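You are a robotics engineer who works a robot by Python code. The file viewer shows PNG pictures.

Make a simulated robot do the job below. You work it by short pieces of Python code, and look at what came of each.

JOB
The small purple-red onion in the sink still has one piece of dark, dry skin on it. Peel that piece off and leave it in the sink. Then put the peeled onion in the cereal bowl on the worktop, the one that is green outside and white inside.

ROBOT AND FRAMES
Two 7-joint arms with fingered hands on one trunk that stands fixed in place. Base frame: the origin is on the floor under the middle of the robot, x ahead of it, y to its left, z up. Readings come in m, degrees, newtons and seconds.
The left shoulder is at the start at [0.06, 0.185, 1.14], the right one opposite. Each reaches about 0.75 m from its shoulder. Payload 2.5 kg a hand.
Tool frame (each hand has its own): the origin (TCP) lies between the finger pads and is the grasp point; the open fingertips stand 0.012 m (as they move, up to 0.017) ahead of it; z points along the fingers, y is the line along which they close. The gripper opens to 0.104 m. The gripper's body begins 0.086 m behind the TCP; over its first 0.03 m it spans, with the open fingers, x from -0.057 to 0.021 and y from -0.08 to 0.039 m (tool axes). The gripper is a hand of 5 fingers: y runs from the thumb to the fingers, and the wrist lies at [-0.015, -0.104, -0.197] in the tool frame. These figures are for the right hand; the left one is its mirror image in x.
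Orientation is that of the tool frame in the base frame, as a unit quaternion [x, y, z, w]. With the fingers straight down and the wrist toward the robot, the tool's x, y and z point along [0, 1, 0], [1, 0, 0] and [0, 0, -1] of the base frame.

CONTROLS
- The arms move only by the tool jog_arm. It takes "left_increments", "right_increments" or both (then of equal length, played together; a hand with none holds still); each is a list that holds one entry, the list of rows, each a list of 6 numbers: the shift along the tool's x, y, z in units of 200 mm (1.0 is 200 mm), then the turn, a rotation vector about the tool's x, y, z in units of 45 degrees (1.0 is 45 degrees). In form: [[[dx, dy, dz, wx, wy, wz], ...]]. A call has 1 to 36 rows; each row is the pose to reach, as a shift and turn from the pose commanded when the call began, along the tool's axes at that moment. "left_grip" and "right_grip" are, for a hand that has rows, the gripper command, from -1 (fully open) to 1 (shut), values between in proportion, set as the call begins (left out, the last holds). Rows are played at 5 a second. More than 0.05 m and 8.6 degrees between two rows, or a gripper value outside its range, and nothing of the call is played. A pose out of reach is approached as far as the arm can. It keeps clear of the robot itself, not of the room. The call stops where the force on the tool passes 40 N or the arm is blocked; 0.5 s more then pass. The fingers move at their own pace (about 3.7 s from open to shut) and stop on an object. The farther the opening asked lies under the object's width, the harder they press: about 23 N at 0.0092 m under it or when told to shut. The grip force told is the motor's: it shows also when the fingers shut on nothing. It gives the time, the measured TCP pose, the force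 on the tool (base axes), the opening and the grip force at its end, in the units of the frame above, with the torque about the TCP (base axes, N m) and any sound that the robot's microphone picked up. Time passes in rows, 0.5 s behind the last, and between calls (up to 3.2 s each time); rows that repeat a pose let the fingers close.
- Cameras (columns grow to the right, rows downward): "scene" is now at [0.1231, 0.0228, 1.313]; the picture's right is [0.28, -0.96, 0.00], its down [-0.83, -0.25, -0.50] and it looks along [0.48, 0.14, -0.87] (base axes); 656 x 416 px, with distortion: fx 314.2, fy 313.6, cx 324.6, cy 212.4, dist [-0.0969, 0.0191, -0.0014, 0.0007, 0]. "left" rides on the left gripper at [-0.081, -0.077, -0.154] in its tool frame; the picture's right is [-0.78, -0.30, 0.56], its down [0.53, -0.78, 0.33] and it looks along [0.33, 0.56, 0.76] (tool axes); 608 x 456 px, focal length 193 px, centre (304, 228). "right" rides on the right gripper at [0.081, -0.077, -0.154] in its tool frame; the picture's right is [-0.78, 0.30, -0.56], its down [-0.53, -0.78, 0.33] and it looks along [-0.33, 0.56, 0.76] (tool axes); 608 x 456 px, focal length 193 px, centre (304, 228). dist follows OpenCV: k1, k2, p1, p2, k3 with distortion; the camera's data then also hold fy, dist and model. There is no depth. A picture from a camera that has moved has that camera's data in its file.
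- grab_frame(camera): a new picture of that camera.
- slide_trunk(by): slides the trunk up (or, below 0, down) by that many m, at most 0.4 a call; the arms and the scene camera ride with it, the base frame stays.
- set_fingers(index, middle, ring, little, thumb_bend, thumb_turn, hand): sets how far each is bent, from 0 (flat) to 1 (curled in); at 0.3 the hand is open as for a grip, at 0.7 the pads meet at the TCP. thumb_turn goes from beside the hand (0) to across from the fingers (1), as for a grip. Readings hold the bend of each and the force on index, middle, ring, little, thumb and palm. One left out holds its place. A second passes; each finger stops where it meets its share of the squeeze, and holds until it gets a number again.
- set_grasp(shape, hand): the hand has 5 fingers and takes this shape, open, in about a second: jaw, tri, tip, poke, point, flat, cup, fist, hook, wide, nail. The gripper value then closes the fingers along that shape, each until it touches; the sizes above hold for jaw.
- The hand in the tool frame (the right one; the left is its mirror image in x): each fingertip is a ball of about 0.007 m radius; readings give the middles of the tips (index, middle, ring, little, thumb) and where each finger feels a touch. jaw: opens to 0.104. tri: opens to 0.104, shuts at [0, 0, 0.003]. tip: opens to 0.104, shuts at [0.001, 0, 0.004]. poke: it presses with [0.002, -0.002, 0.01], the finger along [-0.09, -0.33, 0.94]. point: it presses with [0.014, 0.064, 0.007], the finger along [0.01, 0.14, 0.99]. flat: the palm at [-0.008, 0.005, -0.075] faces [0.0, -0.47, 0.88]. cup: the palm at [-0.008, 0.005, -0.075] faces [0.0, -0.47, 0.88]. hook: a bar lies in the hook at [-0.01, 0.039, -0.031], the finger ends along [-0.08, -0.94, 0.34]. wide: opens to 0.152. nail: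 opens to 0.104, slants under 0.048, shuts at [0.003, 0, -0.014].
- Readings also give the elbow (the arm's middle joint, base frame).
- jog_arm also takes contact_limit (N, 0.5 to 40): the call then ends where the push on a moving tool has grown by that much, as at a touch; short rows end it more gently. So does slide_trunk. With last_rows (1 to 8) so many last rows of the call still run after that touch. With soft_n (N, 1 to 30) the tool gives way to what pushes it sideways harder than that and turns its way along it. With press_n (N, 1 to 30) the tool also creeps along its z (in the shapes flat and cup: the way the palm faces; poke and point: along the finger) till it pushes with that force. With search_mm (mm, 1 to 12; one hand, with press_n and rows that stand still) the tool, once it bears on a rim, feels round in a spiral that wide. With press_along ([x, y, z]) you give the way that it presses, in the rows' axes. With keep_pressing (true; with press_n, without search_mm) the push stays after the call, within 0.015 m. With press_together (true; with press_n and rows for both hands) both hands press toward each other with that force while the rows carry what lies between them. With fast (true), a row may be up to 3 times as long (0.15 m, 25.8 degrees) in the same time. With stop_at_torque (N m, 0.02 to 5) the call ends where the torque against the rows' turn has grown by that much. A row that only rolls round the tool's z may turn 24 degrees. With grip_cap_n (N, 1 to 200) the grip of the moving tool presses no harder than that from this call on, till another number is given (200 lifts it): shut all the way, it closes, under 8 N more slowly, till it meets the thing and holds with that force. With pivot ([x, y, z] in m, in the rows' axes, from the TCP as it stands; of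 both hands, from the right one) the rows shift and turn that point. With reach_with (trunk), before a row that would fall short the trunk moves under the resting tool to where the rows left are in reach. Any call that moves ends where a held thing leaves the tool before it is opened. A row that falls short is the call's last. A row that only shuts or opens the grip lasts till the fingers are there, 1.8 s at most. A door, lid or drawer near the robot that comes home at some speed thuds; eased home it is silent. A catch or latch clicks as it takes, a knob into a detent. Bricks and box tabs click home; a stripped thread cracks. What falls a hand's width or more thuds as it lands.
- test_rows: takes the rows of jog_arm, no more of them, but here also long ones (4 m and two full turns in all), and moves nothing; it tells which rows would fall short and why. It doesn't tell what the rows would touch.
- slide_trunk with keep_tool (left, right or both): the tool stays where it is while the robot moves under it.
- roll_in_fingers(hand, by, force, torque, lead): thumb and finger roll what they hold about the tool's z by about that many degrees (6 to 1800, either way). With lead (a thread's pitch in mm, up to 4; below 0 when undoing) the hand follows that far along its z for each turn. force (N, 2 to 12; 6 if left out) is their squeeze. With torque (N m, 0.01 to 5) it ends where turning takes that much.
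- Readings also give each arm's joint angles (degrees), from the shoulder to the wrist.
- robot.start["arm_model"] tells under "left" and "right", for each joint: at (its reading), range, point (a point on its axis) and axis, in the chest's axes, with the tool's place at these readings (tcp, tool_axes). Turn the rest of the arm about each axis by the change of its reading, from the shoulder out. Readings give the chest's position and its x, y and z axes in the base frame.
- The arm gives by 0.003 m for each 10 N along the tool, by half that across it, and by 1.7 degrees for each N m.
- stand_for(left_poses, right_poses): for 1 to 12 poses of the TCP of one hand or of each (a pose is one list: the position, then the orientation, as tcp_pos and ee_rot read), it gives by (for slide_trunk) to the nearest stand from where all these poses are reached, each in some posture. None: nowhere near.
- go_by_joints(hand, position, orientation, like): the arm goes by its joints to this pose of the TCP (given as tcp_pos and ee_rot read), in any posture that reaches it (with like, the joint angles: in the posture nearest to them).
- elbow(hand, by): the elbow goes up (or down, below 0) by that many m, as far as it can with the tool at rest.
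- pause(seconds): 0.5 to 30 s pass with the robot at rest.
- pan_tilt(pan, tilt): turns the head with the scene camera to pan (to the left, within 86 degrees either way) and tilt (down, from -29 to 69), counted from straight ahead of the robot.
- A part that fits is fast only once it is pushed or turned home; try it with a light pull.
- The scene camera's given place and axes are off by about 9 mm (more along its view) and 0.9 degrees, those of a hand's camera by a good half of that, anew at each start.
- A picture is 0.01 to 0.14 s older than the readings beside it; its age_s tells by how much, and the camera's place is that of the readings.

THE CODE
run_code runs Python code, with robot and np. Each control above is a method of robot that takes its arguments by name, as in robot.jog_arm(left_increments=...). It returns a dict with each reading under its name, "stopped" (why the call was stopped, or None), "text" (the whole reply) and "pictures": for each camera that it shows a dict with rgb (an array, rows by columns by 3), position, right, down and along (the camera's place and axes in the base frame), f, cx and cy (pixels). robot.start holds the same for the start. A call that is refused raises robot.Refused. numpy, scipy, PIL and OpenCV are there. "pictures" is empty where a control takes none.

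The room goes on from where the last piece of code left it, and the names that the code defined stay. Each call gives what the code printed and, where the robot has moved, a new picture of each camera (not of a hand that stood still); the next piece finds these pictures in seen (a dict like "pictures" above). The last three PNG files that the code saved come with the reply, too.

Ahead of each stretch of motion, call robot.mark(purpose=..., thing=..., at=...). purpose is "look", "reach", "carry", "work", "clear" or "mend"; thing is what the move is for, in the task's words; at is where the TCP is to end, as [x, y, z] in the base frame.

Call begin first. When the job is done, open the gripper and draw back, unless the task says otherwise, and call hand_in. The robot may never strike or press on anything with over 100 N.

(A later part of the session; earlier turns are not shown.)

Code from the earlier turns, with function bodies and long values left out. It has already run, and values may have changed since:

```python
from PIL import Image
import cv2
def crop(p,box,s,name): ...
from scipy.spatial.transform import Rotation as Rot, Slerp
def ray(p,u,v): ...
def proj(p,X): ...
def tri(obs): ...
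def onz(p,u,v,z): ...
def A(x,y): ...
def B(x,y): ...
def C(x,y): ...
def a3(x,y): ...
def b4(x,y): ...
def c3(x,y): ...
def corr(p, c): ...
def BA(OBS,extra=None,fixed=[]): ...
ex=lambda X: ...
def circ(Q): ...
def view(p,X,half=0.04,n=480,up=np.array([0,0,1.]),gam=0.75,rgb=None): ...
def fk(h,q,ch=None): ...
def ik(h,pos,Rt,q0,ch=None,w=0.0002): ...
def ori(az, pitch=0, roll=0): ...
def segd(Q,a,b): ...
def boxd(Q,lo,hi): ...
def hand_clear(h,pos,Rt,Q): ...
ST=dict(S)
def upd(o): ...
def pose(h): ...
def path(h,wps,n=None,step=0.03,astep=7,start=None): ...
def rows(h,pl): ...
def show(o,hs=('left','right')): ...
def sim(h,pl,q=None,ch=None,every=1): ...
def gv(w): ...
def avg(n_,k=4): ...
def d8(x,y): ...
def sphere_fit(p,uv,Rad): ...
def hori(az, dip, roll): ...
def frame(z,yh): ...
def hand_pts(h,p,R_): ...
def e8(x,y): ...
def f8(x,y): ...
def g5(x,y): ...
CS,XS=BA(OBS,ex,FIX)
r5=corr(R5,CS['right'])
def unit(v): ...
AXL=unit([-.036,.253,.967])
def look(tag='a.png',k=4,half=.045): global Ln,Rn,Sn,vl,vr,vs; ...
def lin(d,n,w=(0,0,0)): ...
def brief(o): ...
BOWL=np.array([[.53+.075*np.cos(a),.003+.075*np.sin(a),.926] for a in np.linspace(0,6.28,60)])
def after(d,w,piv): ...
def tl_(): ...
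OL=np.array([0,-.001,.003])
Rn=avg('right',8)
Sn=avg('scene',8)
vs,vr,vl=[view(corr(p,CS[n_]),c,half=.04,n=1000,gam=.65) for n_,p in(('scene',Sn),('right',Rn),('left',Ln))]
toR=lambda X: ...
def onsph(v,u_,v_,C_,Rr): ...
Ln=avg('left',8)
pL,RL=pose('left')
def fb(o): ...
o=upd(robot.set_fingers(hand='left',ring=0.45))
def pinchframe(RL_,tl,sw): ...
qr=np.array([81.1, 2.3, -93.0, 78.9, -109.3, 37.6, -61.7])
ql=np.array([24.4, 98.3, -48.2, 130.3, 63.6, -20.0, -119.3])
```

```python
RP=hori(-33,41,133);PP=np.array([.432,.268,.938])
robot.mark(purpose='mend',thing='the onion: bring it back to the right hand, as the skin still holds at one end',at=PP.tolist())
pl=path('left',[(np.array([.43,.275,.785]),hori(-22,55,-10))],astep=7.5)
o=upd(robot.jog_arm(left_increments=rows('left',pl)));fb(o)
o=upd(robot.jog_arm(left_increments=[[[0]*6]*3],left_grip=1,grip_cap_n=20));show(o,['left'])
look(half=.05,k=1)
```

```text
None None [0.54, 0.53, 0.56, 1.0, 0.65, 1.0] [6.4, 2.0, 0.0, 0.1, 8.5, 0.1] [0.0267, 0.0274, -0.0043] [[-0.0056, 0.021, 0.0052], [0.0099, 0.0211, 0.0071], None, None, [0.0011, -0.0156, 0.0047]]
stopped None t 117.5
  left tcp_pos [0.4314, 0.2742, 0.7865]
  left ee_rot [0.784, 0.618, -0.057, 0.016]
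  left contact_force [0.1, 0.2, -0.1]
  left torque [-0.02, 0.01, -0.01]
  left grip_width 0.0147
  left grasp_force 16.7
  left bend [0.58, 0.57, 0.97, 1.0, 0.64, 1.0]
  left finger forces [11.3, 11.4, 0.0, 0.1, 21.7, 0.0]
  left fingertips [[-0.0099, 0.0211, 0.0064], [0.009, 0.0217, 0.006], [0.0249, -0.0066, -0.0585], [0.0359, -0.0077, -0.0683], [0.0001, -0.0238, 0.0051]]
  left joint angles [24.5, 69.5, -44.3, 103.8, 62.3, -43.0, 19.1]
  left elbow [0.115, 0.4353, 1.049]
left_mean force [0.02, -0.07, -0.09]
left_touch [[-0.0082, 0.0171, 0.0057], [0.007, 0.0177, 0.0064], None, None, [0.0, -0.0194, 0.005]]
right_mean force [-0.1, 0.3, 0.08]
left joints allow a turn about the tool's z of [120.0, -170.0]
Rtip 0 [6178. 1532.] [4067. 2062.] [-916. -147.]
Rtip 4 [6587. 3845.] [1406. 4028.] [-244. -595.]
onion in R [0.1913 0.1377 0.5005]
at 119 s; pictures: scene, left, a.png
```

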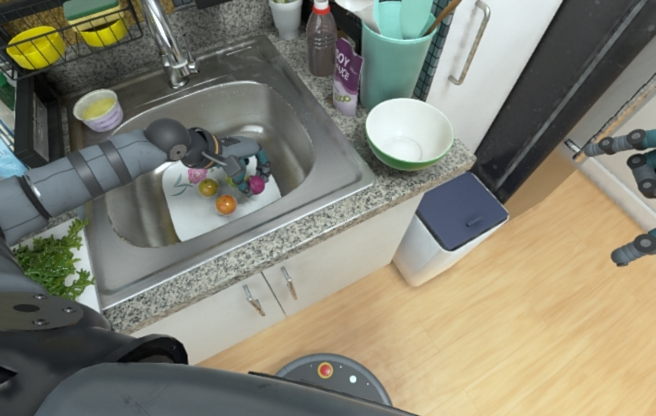

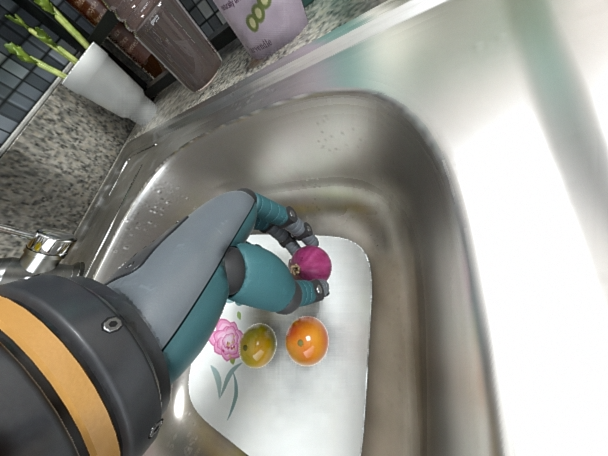

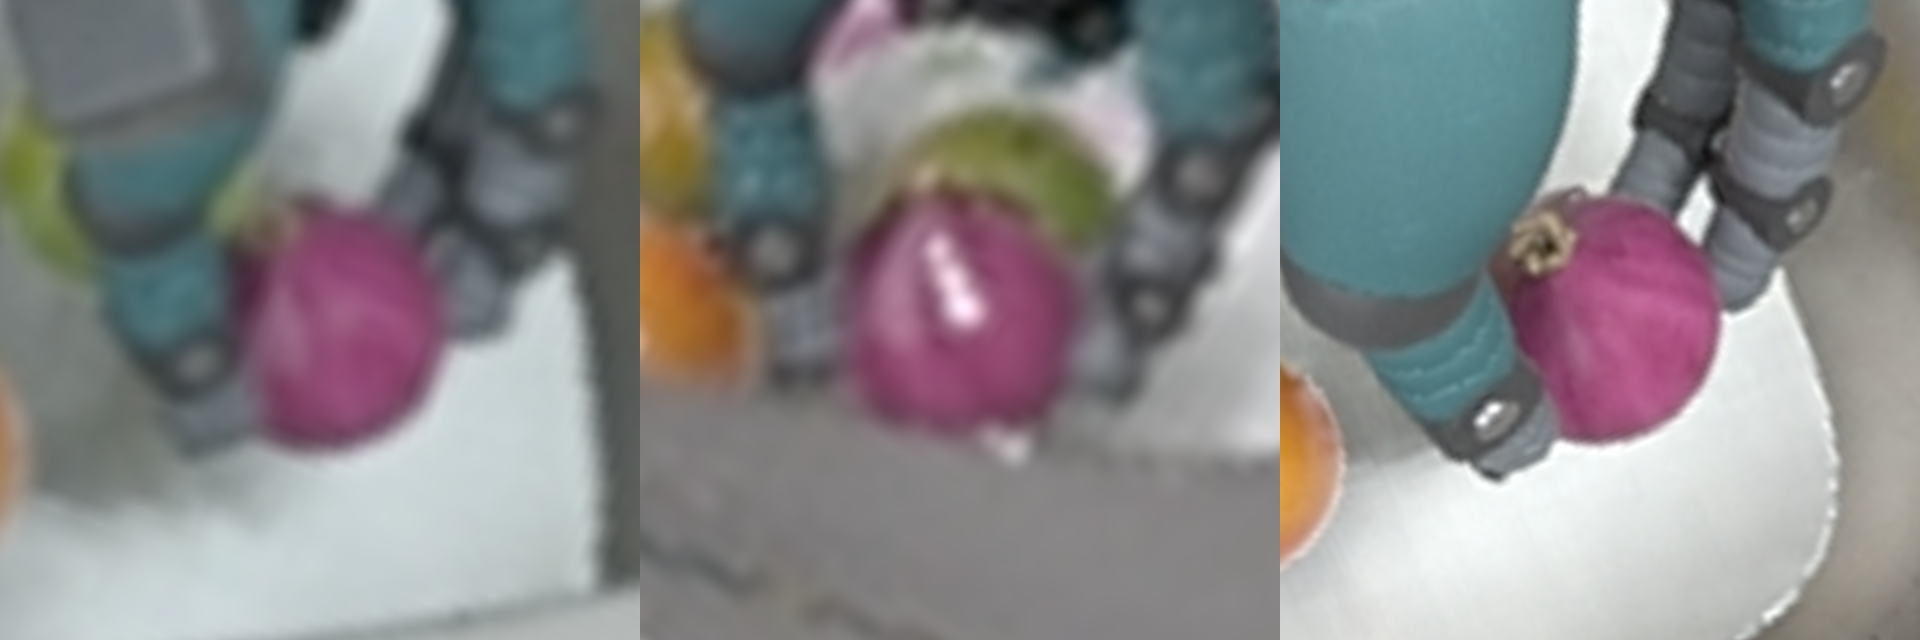

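```python
OL=np.array([-.0005,-.0005,.0055])
plL=path('left',[(np.array([.42,.273,.87]),hori(-24,53,25)),(np.array([.422,.269,.92]),hori(-27,47,80)),(PP,RP)],astep=7.5)
RK,ax,n2=pinchframe(RP,22,-14)
T=PP+RP@OL-RK[:,2]*.045
pR,RR=pose('right')
plR=path('right',[(np.array([.405,.04,1.055]),Slerp([0,1],Rot.from_matrix([RR,RK]))(.55).as_matrix()),(T-RK[:,2]*.03+[-.005,0,.01],RK),(T,RK)],n=len(plL))
sim('left',plL,every=4);sim('right',plR,every=6)
cl=[round(float(min(hand_clear('left',*a,hand_pts('right',*b)).values())),3) for a,b in zip(plL,plR)];print(cl)
cb=[round(float(min(hand_clear('right',*a,BOWL).values())),3) for a in plR];print(cb)
tr=robot.test_rows(left_increments=rows('left',plL),right_increments=rows('right',plR))['text'];print(tr)
```

```text
0 [0.4304 0.2742 0.7926] [ 25.  70. -44. 104.  63. -44.  17.] 0.0 rim {} tap {} [0.118  0.4312 1.05  ]
4 [0.4213 0.2734 0.8522] [ 31.  77. -43. 115.  67. -49.  -1.] 0.0 rim {} tap {} [0.1102 0.4423 1.0825]
8 [0.4202 0.272  0.8884] [ 34.  81. -43. 122.  67. -50. -22.] 0.0 rim {} tap {} [0.1034 0.4468 1.1004]
12 [0.4212 0.2698 0.9113] [ 34.  85. -43. 128.  67. -46. -44.] 0.0 rim {} tap {} [0.0917 0.4505 1.118 ]
16 [0.423  0.2687 0.925 ] [ 32.  91. -45. 131.  66. -38. -68.] 0.0 rim {'fing': 0.04} tap {} [0.0766 0.4527 1.139 ]
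20 [0.4274 0.2682 0.9348] [ 29.  96. -47. 131.  68. -27. -97.] 0.0 rim {'fing': 0.036} tap {} [0.0641 0.4525 1.1592]
24 [0.432 0.268 0.938] [  25.   99.  -47.  129.   77.  -19. -127.] 0.0 rim {'fing': 0.032} tap {} [0.0605 0.4516 1.169 ]
0 [ 0.3473 -0.1844  1.0703] [  98.   97.  -78.  132.  -68.   53. -144.] 0.0 rim {} tap {} [ 0.0467 -0.458   1.1421]
6 [ 0.3741 -0.0693  1.0657] [  99.   67.  -80.  129.  -85.   57. -106.] 0.0 rim {} tap {} [ 0.1803 -0.4288  1.1626]
12 [0.4071 0.0465 1.0541] [ 99.  38. -84. 110. -87.  58. -89.] 0.0 rim {} tap {} [ 0.2808 -0.3394  1.1752]
18 [0.456  0.1595 1.0166] [ 92.  11. -85.  76. -81.  58. -93.] 0.0 rim {} tap {} [ 0.3282 -0.2192  1.1511]
24 [0.4596 0.2356 0.9588] [ 84.  -7. -86.  52. -79.  56. -99.] 0.0 rim {'fing': 0.033} tap {} [ 0.3236 -0.1329  1.1154]
[0.38, 0.365, 0.346, 0.33, 0.312, 0.283, 0.256, 0.232, 0.21, 0.191, 0.167, 0.141, 0.119, 0.104, 0.1, 0.087, 0.08, 0.075, 0.067, 0.063, 0.058, 0.047, 0.032, 0.021, 0.016]
[0.218, 0.207, 0.191, 0.175, 0.158, 0.143, 0.128, 0.115, 0.104, 0.095, 0.088, 0.084, 0.08, 0.075, 0.067, 0.057, 0.046, 0.041, 0.041, 0.041, 0.04, 0.04, 0.047, 0.047, 0.045]
every row is in reach
left fingertips at the last pose, as now bent (base frame): [[0.43, 0.263, 0.913], [0.433, 0.247, 0.923], [0.369, 0.257, 0.968], [0.365, 0.248, 0.977], [0.441, 0.283, 0.953]]
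right fingertips at the last pose, as now bent (base frame): [[0.503, 0.242, 0.92], [0.477, 0.196, 0.98], [0.471, 0.179, 0.976], [0.469, 0.167, 0.974], [0.415, 0.234, 0.997]]
at 121 s; pictures: scene
```

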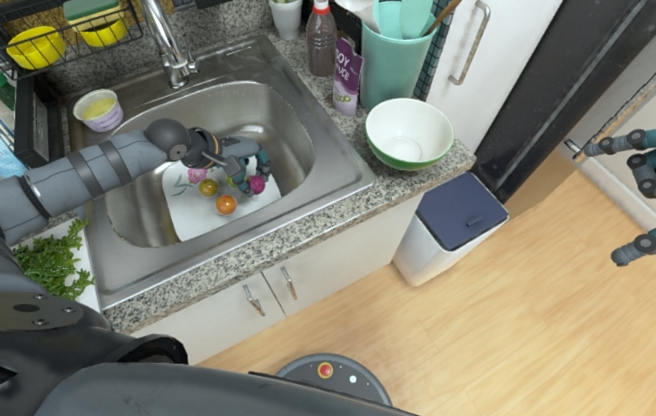

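```python
o=upd(robot.jog_arm(left_increments=rows('left',plL),right_increments=rows('right',plR),right_grip=gv(.052)));show(o)
def look2(k=3,half=.04,gam=.7):
    global Rn,Sn,Ln,vr,vs,vl,pR,RR,pL,RL
    Rn=avg('right',k);Sn=avg('scene',k);Ln=avg('left',1)
    pR,RR=pose('right');pL,RL=pose('left');c=pL+RL@OL
    vs,vr,vl=[view(corr(p,CS[n_]),c,half=half,n=800,gam=gam) for n_,p in(('scene',Sn),('right',Rn),('left',Ln))]
    Image.fromarray(np.hstack([vs['rgb'],vr['rgb']])).save('a.png');Image.fromarray(vl['rgb']).save('b.png')
look2()
```

```text
stopped None t 129.4
  left tcp_pos [0.4299, 0.2685, 0.9378]
  left ee_rot [0.665, -0.402, 0.572, -0.263]
  left contact_force [-0.4, -0.2, -0.4]
  left torque [0.0, 0.01, 0.03]
  left grip_width 0.0154
  left grasp_force 16.5
  left bend [0.57, 0.56, 1.0, 1.0, 0.64, 1.0]
  left finger forces [13.5, 11.8, 0.0, 0.0, 23.6, 0.0]
  left fingertips [[-0.0099, 0.0221, 0.0052], [0.0093, 0.0228, 0.0072], [0.0243, -0.006, -0.0648], [0.037, -0.0063, -0.0703], [-0.0016, -0.0221, 0.0044]]
  left joint angles [23.4, 99.8, -46.5, 130.5, 72.7, -17.8, -122.8]
  left elbow [0.0605, 0.4533, 1.1783]
  right tcp_pos [0.4618, 0.2359, 0.9602]
  right ee_rot [0.683, 0.527, 0.032, -0.504]
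  right contact_force [0.2, -0.4, -0.1]
  right torque [0.02, -0.01, 0.0]
  right grip_width 0.0519
  right grasp_force 0.0
  right bend [0.5, 0.93, 0.95, 0.96, 0.5, 1.0]
  right finger forces [0.1, 0.0, 0.0, 0.0, 0.1, 0.1]
  right fingertips [[0.0002, 0.0326, 0.0037], [-0.0094, -0.0044, -0.0468], [-0.0257, -0.0069, -0.0554], [-0.0363, -0.0078, -0.0623], [-0.0001, -0.0339, 0.0028]]
  right joint angles [85.4, -5.7, -87.5, 55.1, -78.2, 55.0, -97.4]
  right elbow [0.3244, -0.1366, 1.1205]
left_touch [[-0.0082, 0.0178, 0.0051], [0.0085, 0.0193, 0.0061], None, None, [-0.0009, -0.0183, 0.0041]]
left joints allow a turn about the tool's z of [150.0, 0.0]
right joints allow a turn about the tool's z of [20.0, -50.0]
at 129 s; pictures: scene, right, left, a.png, b.png
```

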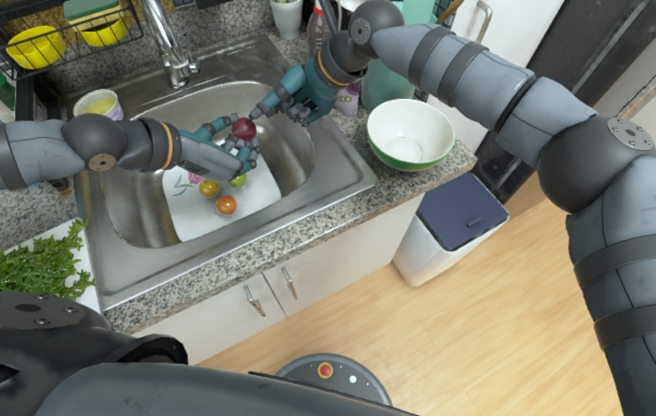

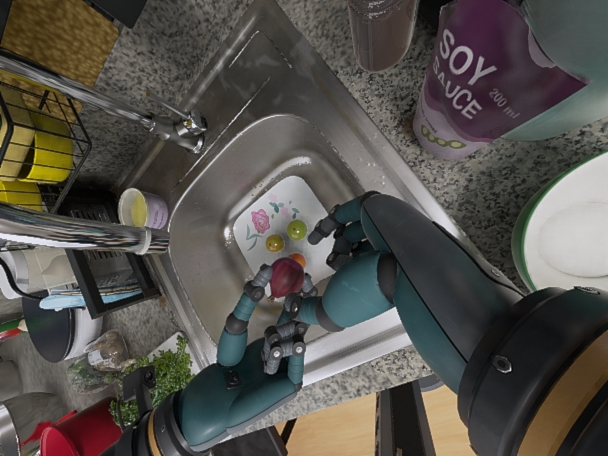

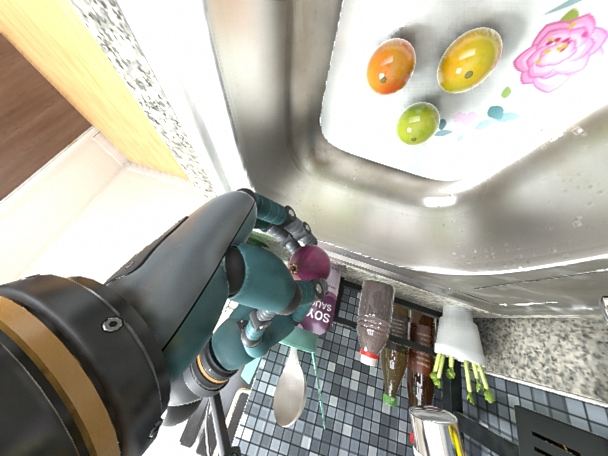

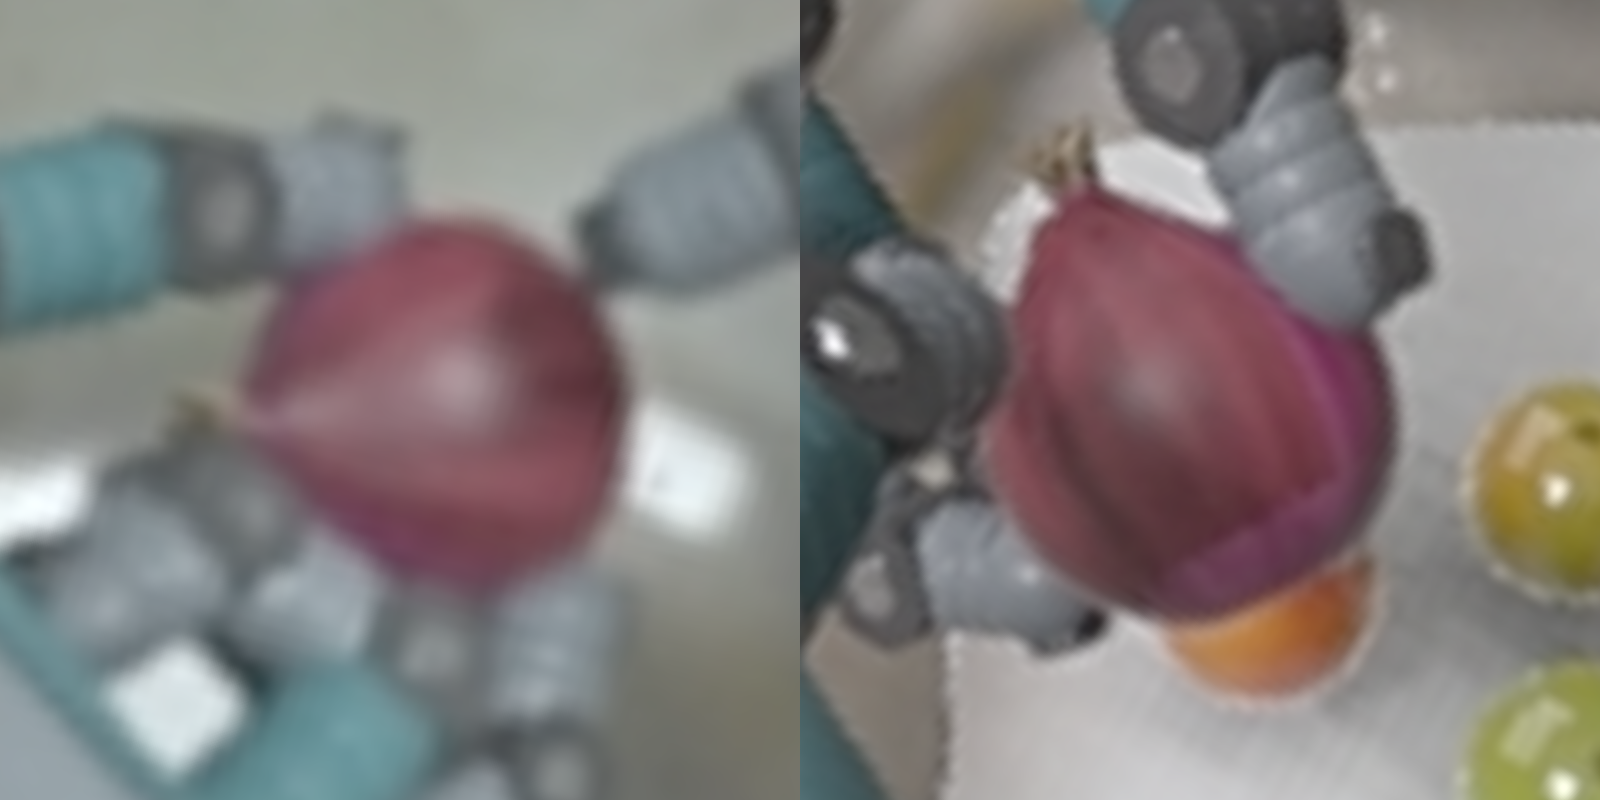

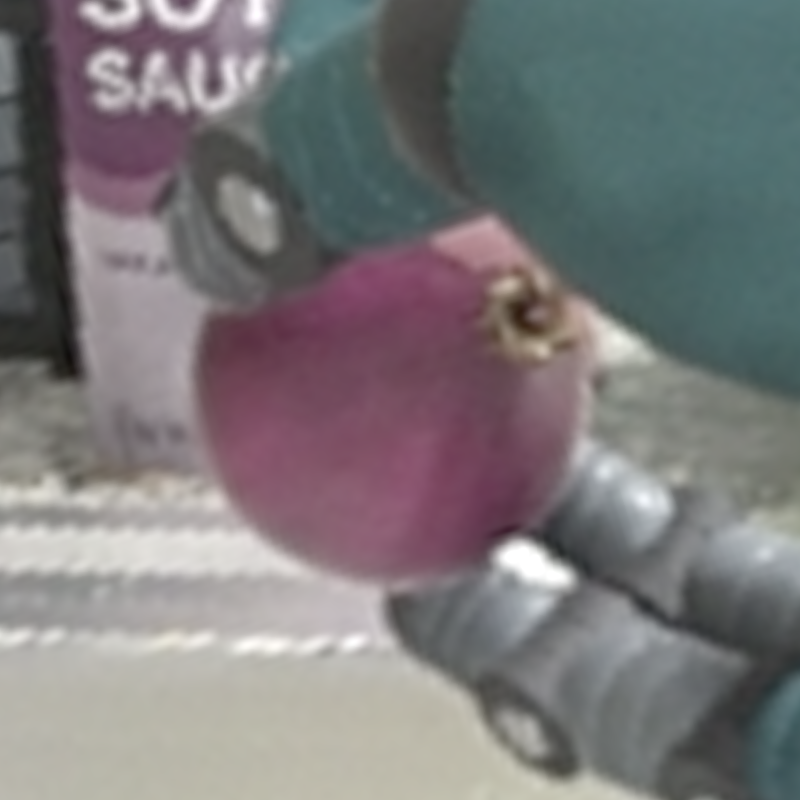

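```python
Rn=avg('right',10);Sn=avg('scene',10)
c=pL+RL@OL
def enh(im):
    lab=cv2.cvtColor(im,cv2.COLOR_RGB2LAB).astype(float)
    m=lab[350:650,350:650].reshape(-1,3).mean(0)
    lab=(lab-m)*[2.6,2.2,3.5]+[135,150,130]
    return cv2.cvtColor(np.clip(lab,0,255).astype(np.uint8),cv2.COLOR_LAB2RGB)
vr2=view(corr(Rn,CS['right']),c,half=.032,n=1000,gam=.8);vs2=view(corr(Sn,CS['scene']),c,half=.032,n=1000,gam=.8)
Image.fromarray(enh(vr2['rgb'])).save('a.png');Image.fromarray(enh(vs2['rgb'])).save('b.png')
Image.fromarray(enh(view(r5,XS['on5'],half=.032,n=1000,gam=.8)['rgb'])).save('c.png')
for v in(vs2,vr2):print(RL.T@v['right'],RL.T@v['down'],RL.T@v['along'])
```

```text
[0.6756 0.284  0.6803] [-0.0625  0.9415 -0.3311] [-0.7346  0.1812  0.6539]
[-0.5512 -0.5375  0.6382] [0.2414 0.6295 0.7386] [-0.7987  0.5611 -0.2172]
at 129 s; pictures: a.png, b.png, c.png
```

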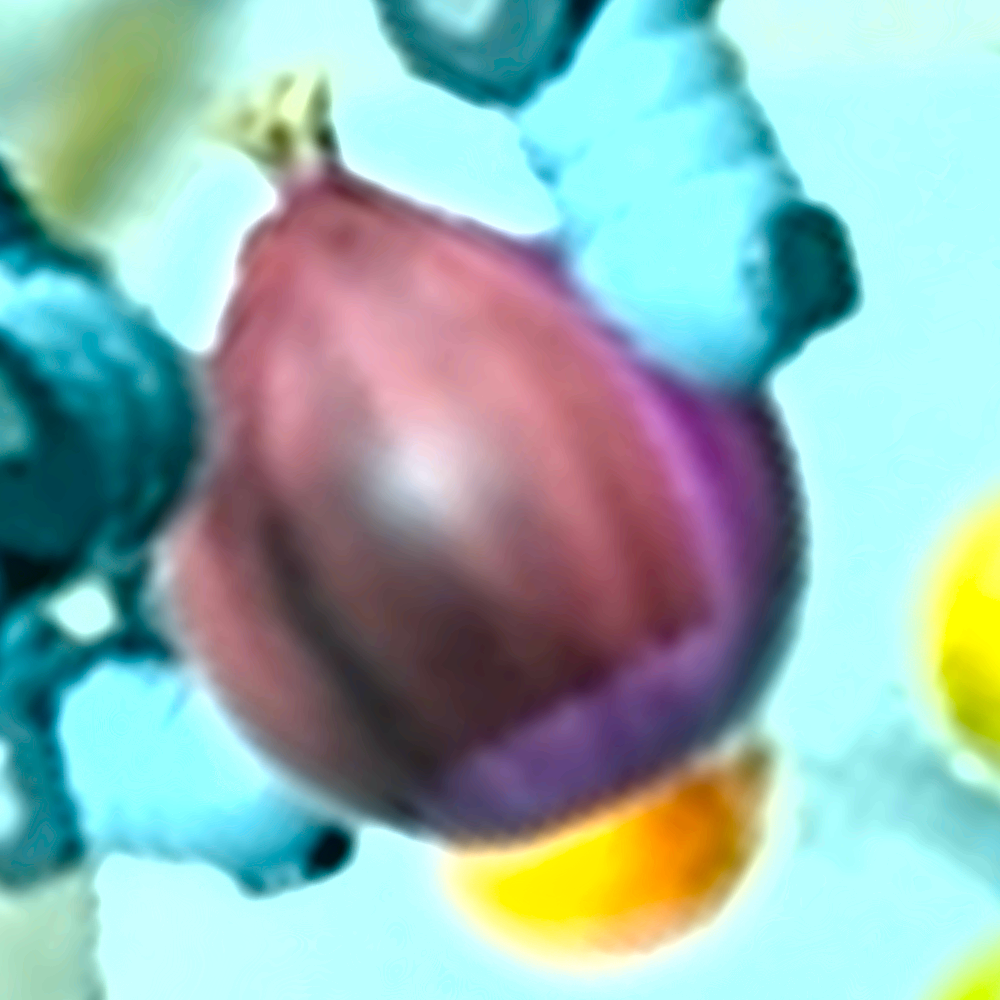

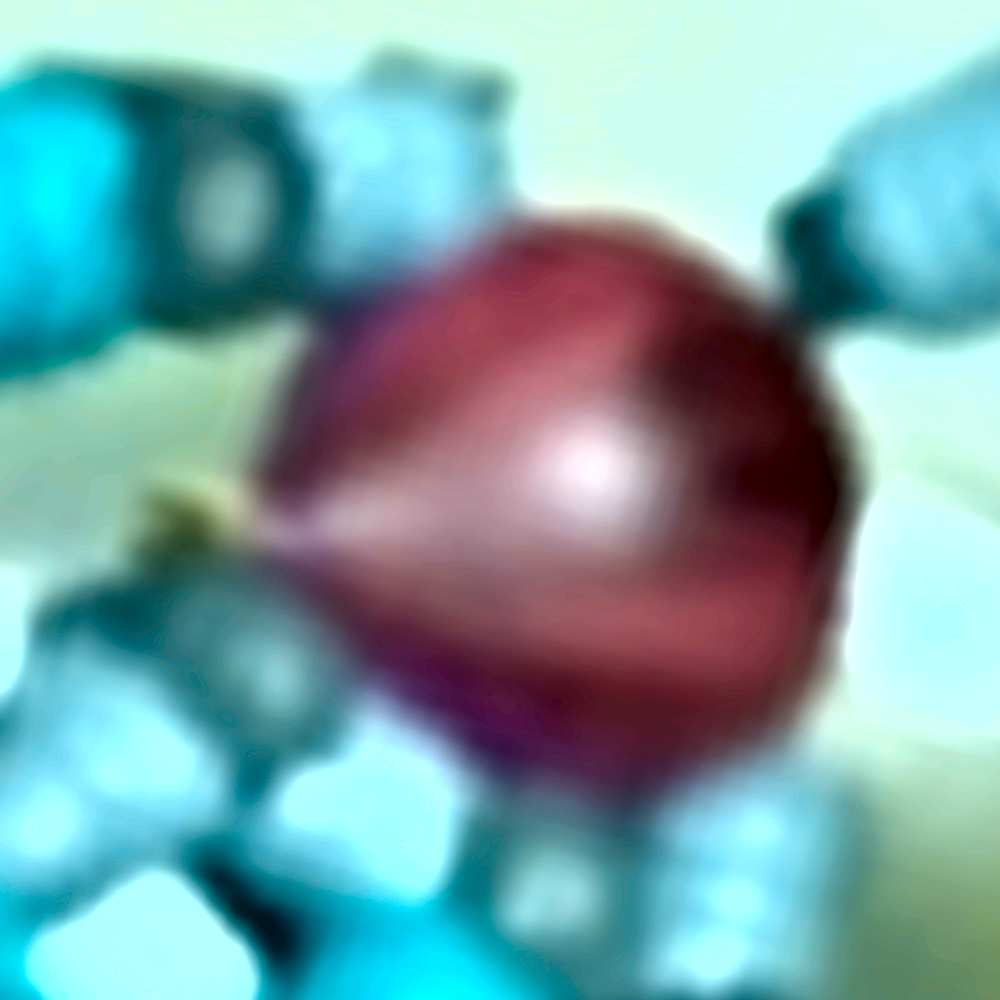

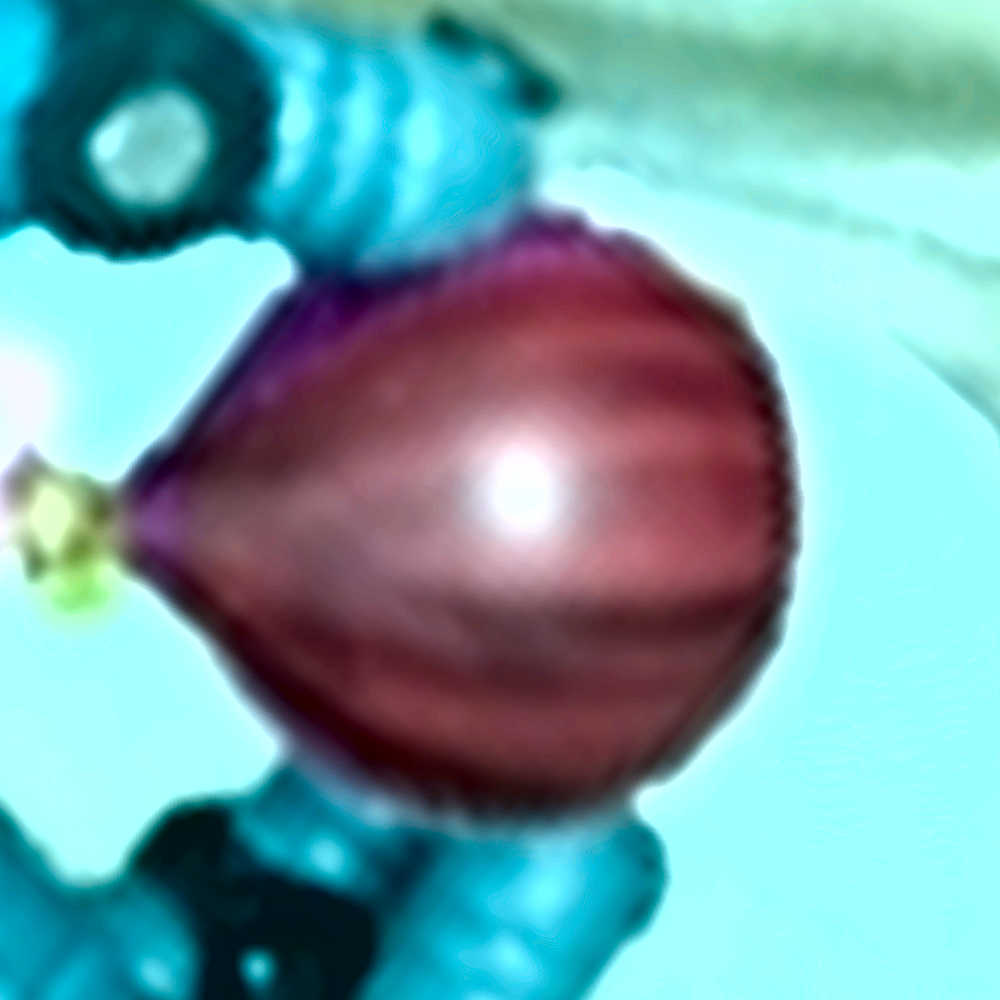

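```python
Xc,e=tri([(vs2,552,520),(vr2,500,540)]);print('centre',toR(Xc),e,RL.T@(Xc-pL))
Xt,e=tri([(vs2,190,525),(vr2,280,122)]);print('tuft',toR(Xt),e,RL.T@(Xt-pL))
Xh,e=tri([(vs,665,225),(vr,125,325)]);print('thumb',toR(Xh),e)
Xc3,e=tri([(vs2,552,520),(vr2,500,540),(vl,390,385)]);Xt3,e2=tri([(vs2,190,525),(vr2,280,122),(vl,527,312)]);print(toR(Xc3),toR(Xt3),e,e2)
aR=unit(toR(Xc3)-toR(Xt3));print('axis to root in R',aR,'in L',RL.T@RR@aR)
```

```text
centre [-0.0042 -0.0005  0.0461] [0.0006, 0.0006] [0.0008 0.0014 0.0077]
tuft [-0.0023 -0.0288  0.0575] [0.0, 0.0] [ 0.0014 -0.0082 -0.0213]
thumb [-0.0003 -0.0338  0.0058] [0.0015, 0.0015]
[-0.0034 -0.0007  0.0454] [-0.0017 -0.0288  0.0571] [0.0014, 0.0003, 0.0014] [0.0007, 0.0004, 0.0009]
axis to root in R [-0.0546  0.9219 -0.3837] in L [-0.0129  0.2997  0.9539]
at 129 s; pictures: none, as the robot has not moved
```

```python
nR=unit(np.array([0,0,-1.])+aR*aR[2]);CR=np.array([-.0035,-.0005,.0445])
d=CR+.030*nR+.003*aR-np.array(ST['right_fingertips'][4])
robot.mark(purpose='work',thing='the dry skin: push it off toward the tuft with the thumb',at=(pR+RR@(d-.018*aR)).tolist())
o=upd(robot.jog_arm(right_increments=lin(d,4),contact_limit=3));brief(o)
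o=upd(robot.jog_arm(right_increments=[[[0]*6]*4],press_n=5,press_along=(-nR).tolist()));brief(o);tl_()
if o['right_finger forces'][4]>2:
    rw=lin(-.008*aR,5);rw[0]+=[rw[0][-1]]
    o=upd(robot.jog_arm(right_increments=rw));brief(o);tl_()
look2()
```

```text
stopped None t 130.9
left [0.43, 0.2671, 0.9376] F(R axes) [0.9071 0.6552 0.5982] T [ 0.0223 -0.0334  0.0094] w 0.0148 16.1 [12.3, 11.4, 0.0, 0.1, 22.1, 0.0] [[-0.0078, 0.0189, 0.0049], [0.0069, 0.0196, 0.0067], None, None, [-0.0025, -0.0182, 0.0057]]
right [0.4719, 0.2447, 0.9345] F(R axes) [-0.1129 -0.082  -0.0232] T [-0.0019 -0.0144  0.017 ] w 0.0519 0.1 [0.0, 0.1, 0.0, 0.0, 0.1, 0.0] None
Rtips [0.0002, 0.0326, 0.0037] [-0.0001, -0.0339, 0.0028]
stopped None t 132.1
left [0.4303, 0.2684, 0.9369] F(R axes) [-0.5252  0.759   2.0274] T [ 0.049   0.0614 -0.025 ] w 0.0153 19.4 [15.0, 10.6, 0.0, 0.1, 26.0, 0.0] [[-0.009, 0.0186, 0.0055], [0.0079, 0.0192, 0.0062], None, None, [-0.0034, -0.0172, 0.0057]]
right [0.4711, 0.2494, 0.9315] F(R axes) [ 0.3244 -0.209  -1.7341] T [ 0.1203 -0.0097  0.0522] w 0.0531 0.1 [0.1, 0.0, 0.0, 0.0, 3.4, 0.1] [None, None, None, None, [-0.0009, -0.0361, 0.0109]]
Rtips [0.0002, 0.0326, 0.0037] [0.0001, -0.0348, 0.0031]
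touch in L [array([ 0.0189, -0.0043,  0.0067])]
stopped None t 133.8
left [0.4301, 0.2685, 0.9371] F(R axes) [-0.173  -0.6284  4.371 ] T [-0.0089 -0.015   0.0099] w 0.0152 21.1 [15.1, 11.0, 0.1, 0.1, 26.8, 0.0] [[-0.0076, 0.0188, 0.0045], [0.008, 0.019, 0.006], None, None, [-0.0027, -0.0165, 0.0043]]
right [0.465, 0.2494, 0.935] F(R axes) [-0.274  -0.1224 -4.2907] T [0.1525 0.0284 0.0184] w 0.0515 0.1 [0.0, 0.0, 0.1, 0.1, 3.9, 0.0] [None, None, None, None, [-0.0002, -0.0306, 0.0077]]
Rtips [0.0002, 0.0326, 0.0037] [-0.0005, -0.0324, 0.0024]
touch in L [array([ 0.0212, -0.005 ,  0.0067])]
at 134 s; pictures: scene, right, a.png, b.png
```

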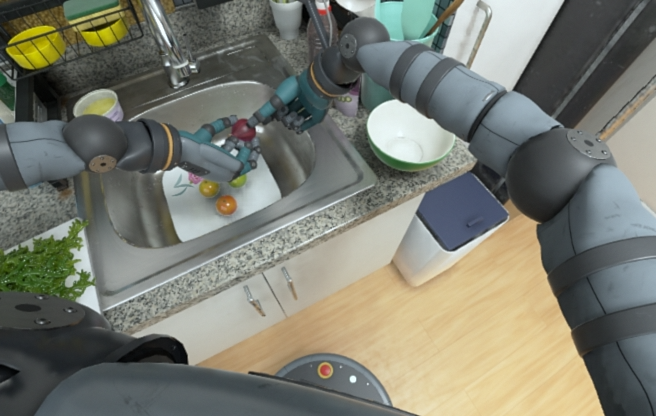

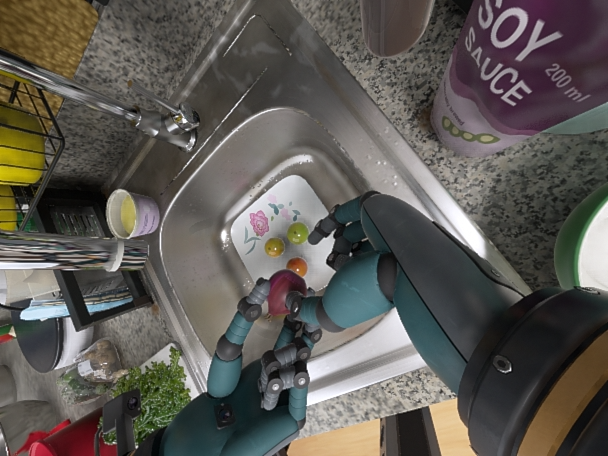

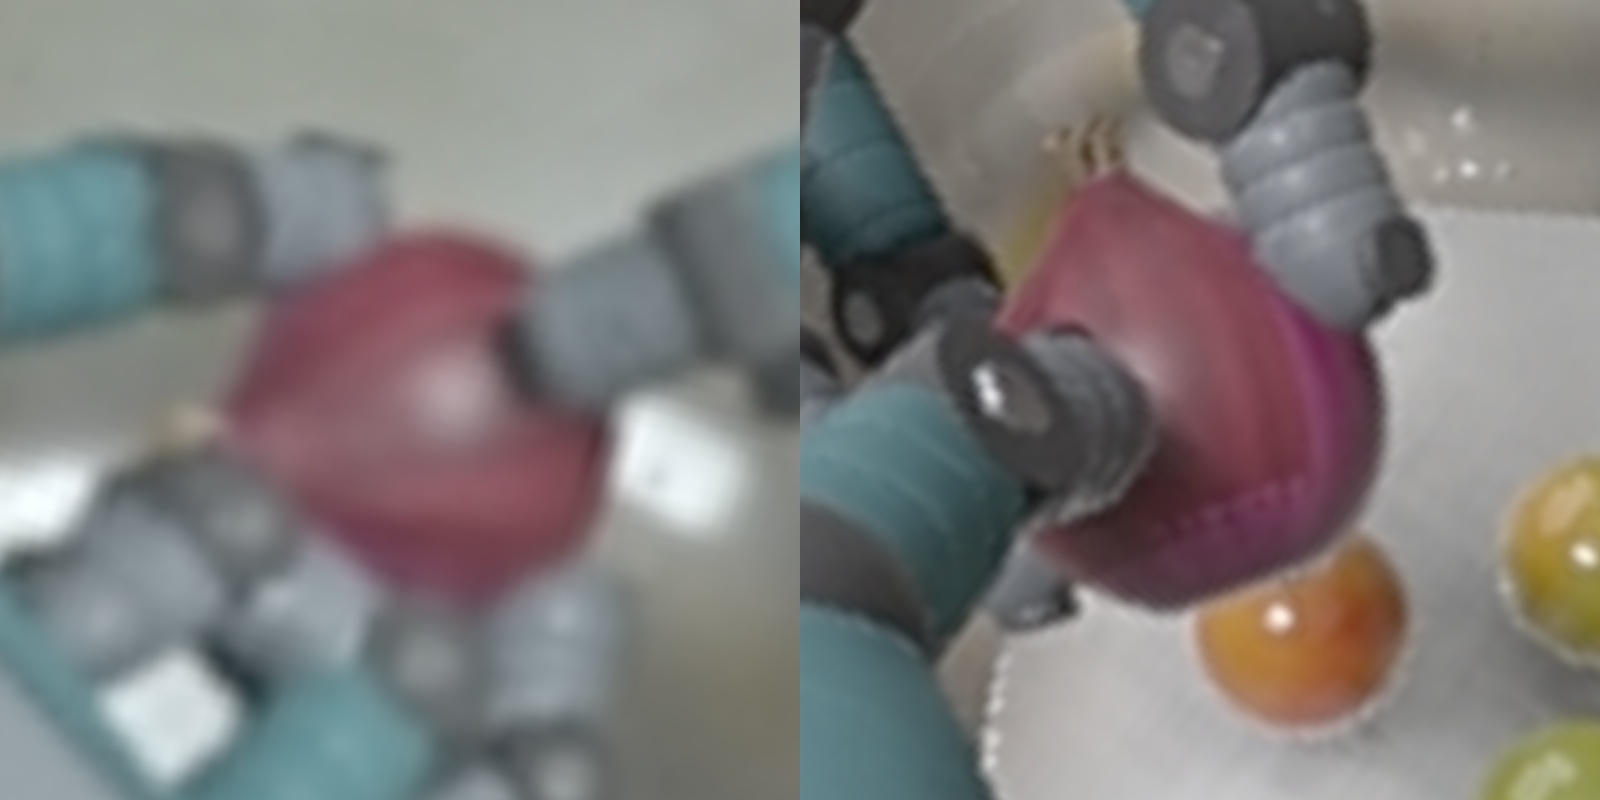

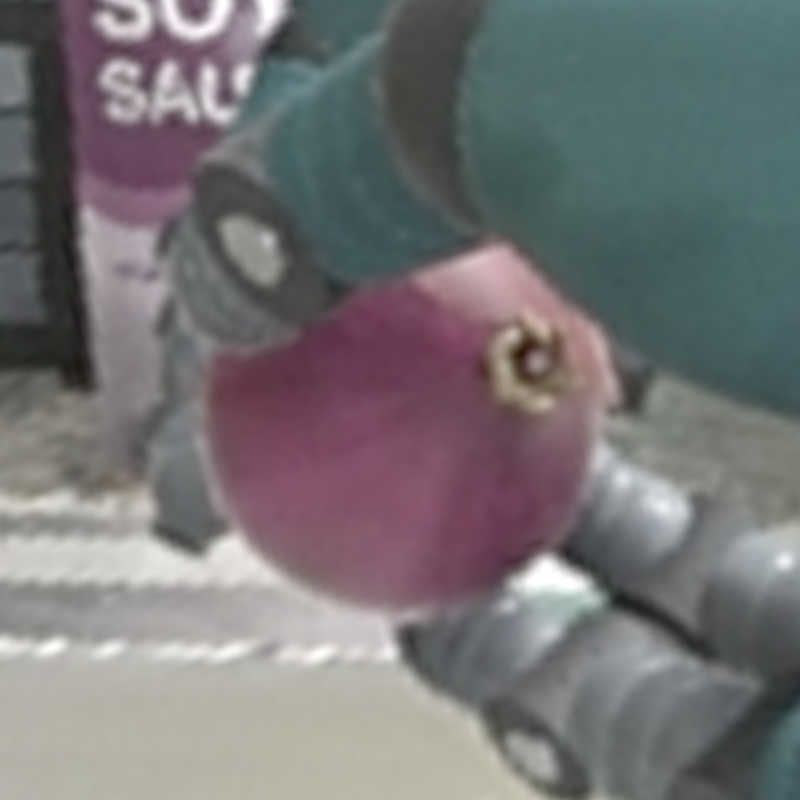

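```python
rw=lin(-.008*aR-.0005*nR,5);rw[0]+=[rw[0][-1]]
o=upd(robot.jog_arm(right_increments=rw));brief(o);tl_()
look2()
```

```text
stopped None t 135.3
left [0.4309, 0.2669, 0.9369] F(R axes) [-0.7983  1.2043  0.5123] T [ 0.022  -0.012   0.0217] w 0.0143 20.2 [14.0, 13.0, 0.0, 0.0, 26.8, 0.0] [[-0.0075, 0.0194, 0.0045], [0.0084, 0.0202, 0.0073], None, None, [-0.001, -0.0166, 0.005]]
right [0.4571, 0.2539, 0.9381] F(R axes) [ 0.0179 -1.6372 -1.6672] T [ 0.0278 -0.0186  0.0168] w 0.0529 0.0 [0.1, 0.1, 0.0, 0.0, 1.2, 0.0] [None, None, None, None, [-0.0006, -0.0299, 0.007]]
Rtips [0.0002, 0.0326, 0.0037] [-0.0001, -0.0356, 0.0028]
touch in L [array([ 0.0181, -0.0082, -0.0024])]
at 135 s; pictures: scene, right, a.png, b.png
```

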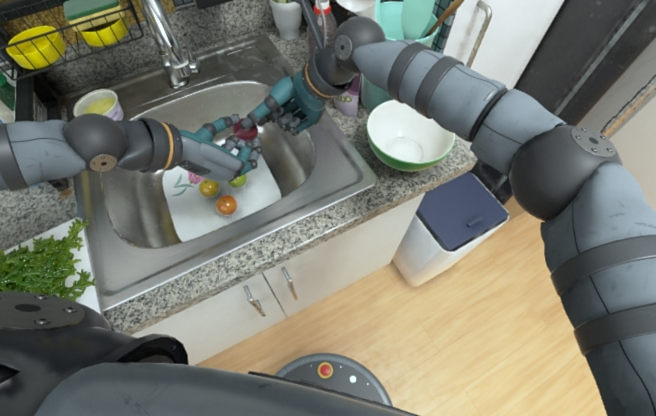

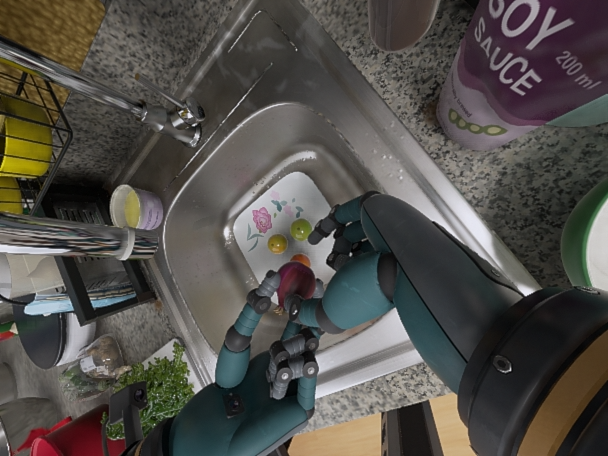

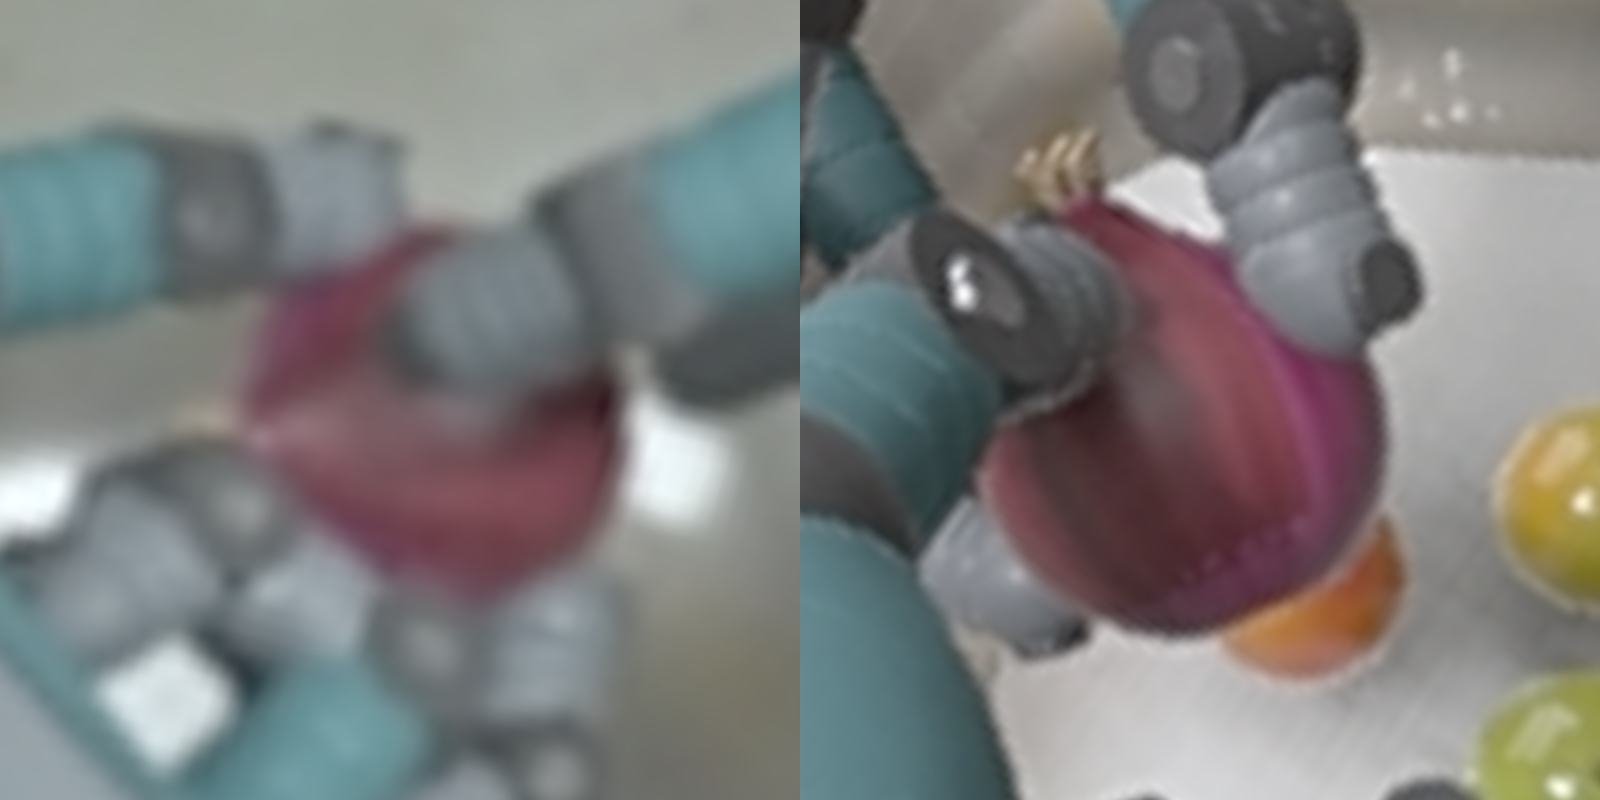

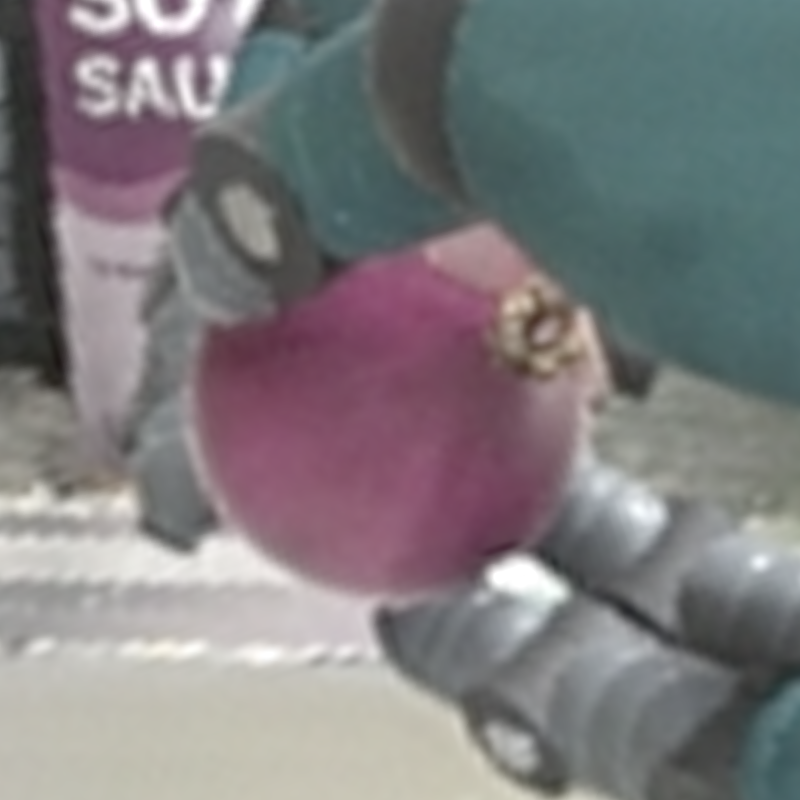

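```python
C1=toR(Xc3)-[0,0,.001];print(C1)
CR=(C1+np.array([-.002,-.0118,.018]))/2
th0=np.array([0,-.034,.003])
tgt=CR+.0262*nR+.010*aR
d=tgt-th0;print(d,d@nR,d@aR)
mid=d*.5+.005*nR
rw=[[list(map(float,np.r_[v/.2,0,0,0])) for v in (d*.1+.003*nR,d*.4+.0055*nR,d*.75+.005*nR,d+.002*nR,d)]]
o=upd(robot.jog_arm(right_increments=rw));brief(o);tl_()
look2(k=2);import shutil;shutil.copy('a.png','c.png')
o=upd(robot.jog_arm(right_increments=[[[0]*6]*6],press_n=8,press_along=unit(-nR-.35*aR).tolist()));brief(o);tl_()
look2()
```

```text
[-0.0009 -0.0127  0.0183]
[-0.0014  0.0209 -0.0129] 0.003831472341196711 0.02430605573089926
stopped None t 137.5
left [0.4306, 0.2669, 0.9368] F(R axes) [0.0826 0.0811 0.6055] T [0.0193 0.0161 0.0216] w 0.0151 13.8 [13.4, 11.0, 0.1, 0.0, 23.0, 0.1] [[-0.0075, 0.0201, 0.0049], [0.0079, 0.0198, 0.0062], None, None, [-0.0036, -0.0176, 0.0049]]
right [0.4781, 0.246, 0.9298] F(R axes) [ 0.3418 -0.8265 -1.7692] T [ 0.0333 -0.0039  0.0241] w 0.052 0.1 [0.0, 0.0, 0.0, 0.0, 0.5, 0.0] [None, None, None, None, [0.0005, -0.0369, 0.0105]]
Rtips [0.0002, 0.0326, 0.0037] [-0.0001, -0.0342, 0.0028]
touch in L [array([ 0.0201, -0.0052,  0.0135])]
stopped None t 139.1
left [0.4292, 0.2697, 0.9354] F(R axes) [-0.7647  0.4385  5.1679] T [ 0.0499  0.0187 -0.0076] w 0.0157 20.1 [16.5, 11.4, 0.1, 0.1, 26.3, 0.0] [[-0.008, 0.0182, 0.0049], [0.0077, 0.0193, 0.006], None, None, [-0.0044, -0.0165, 0.005]]
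right [0.4763, 0.249, 0.9252] F(R axes) [ 0.2904 -0.3453 -4.9899] T [ 0.2602 -0.0187  0.0453] w 0.0527 0.2 [0.0, 0.0, 0.1, 0.0, 6.8, 0.1] [None, None, None, None, [0.0002, -0.0378, 0.0112]]
Rtips [0.0002, 0.0326, 0.0037] [0.0003, -0.034, 0.0045]
touch in L [array([ 0.0181, -0.0029,  0.0126])]
at 139 s; pictures: scene, right, c.png, a.png, b.png
```

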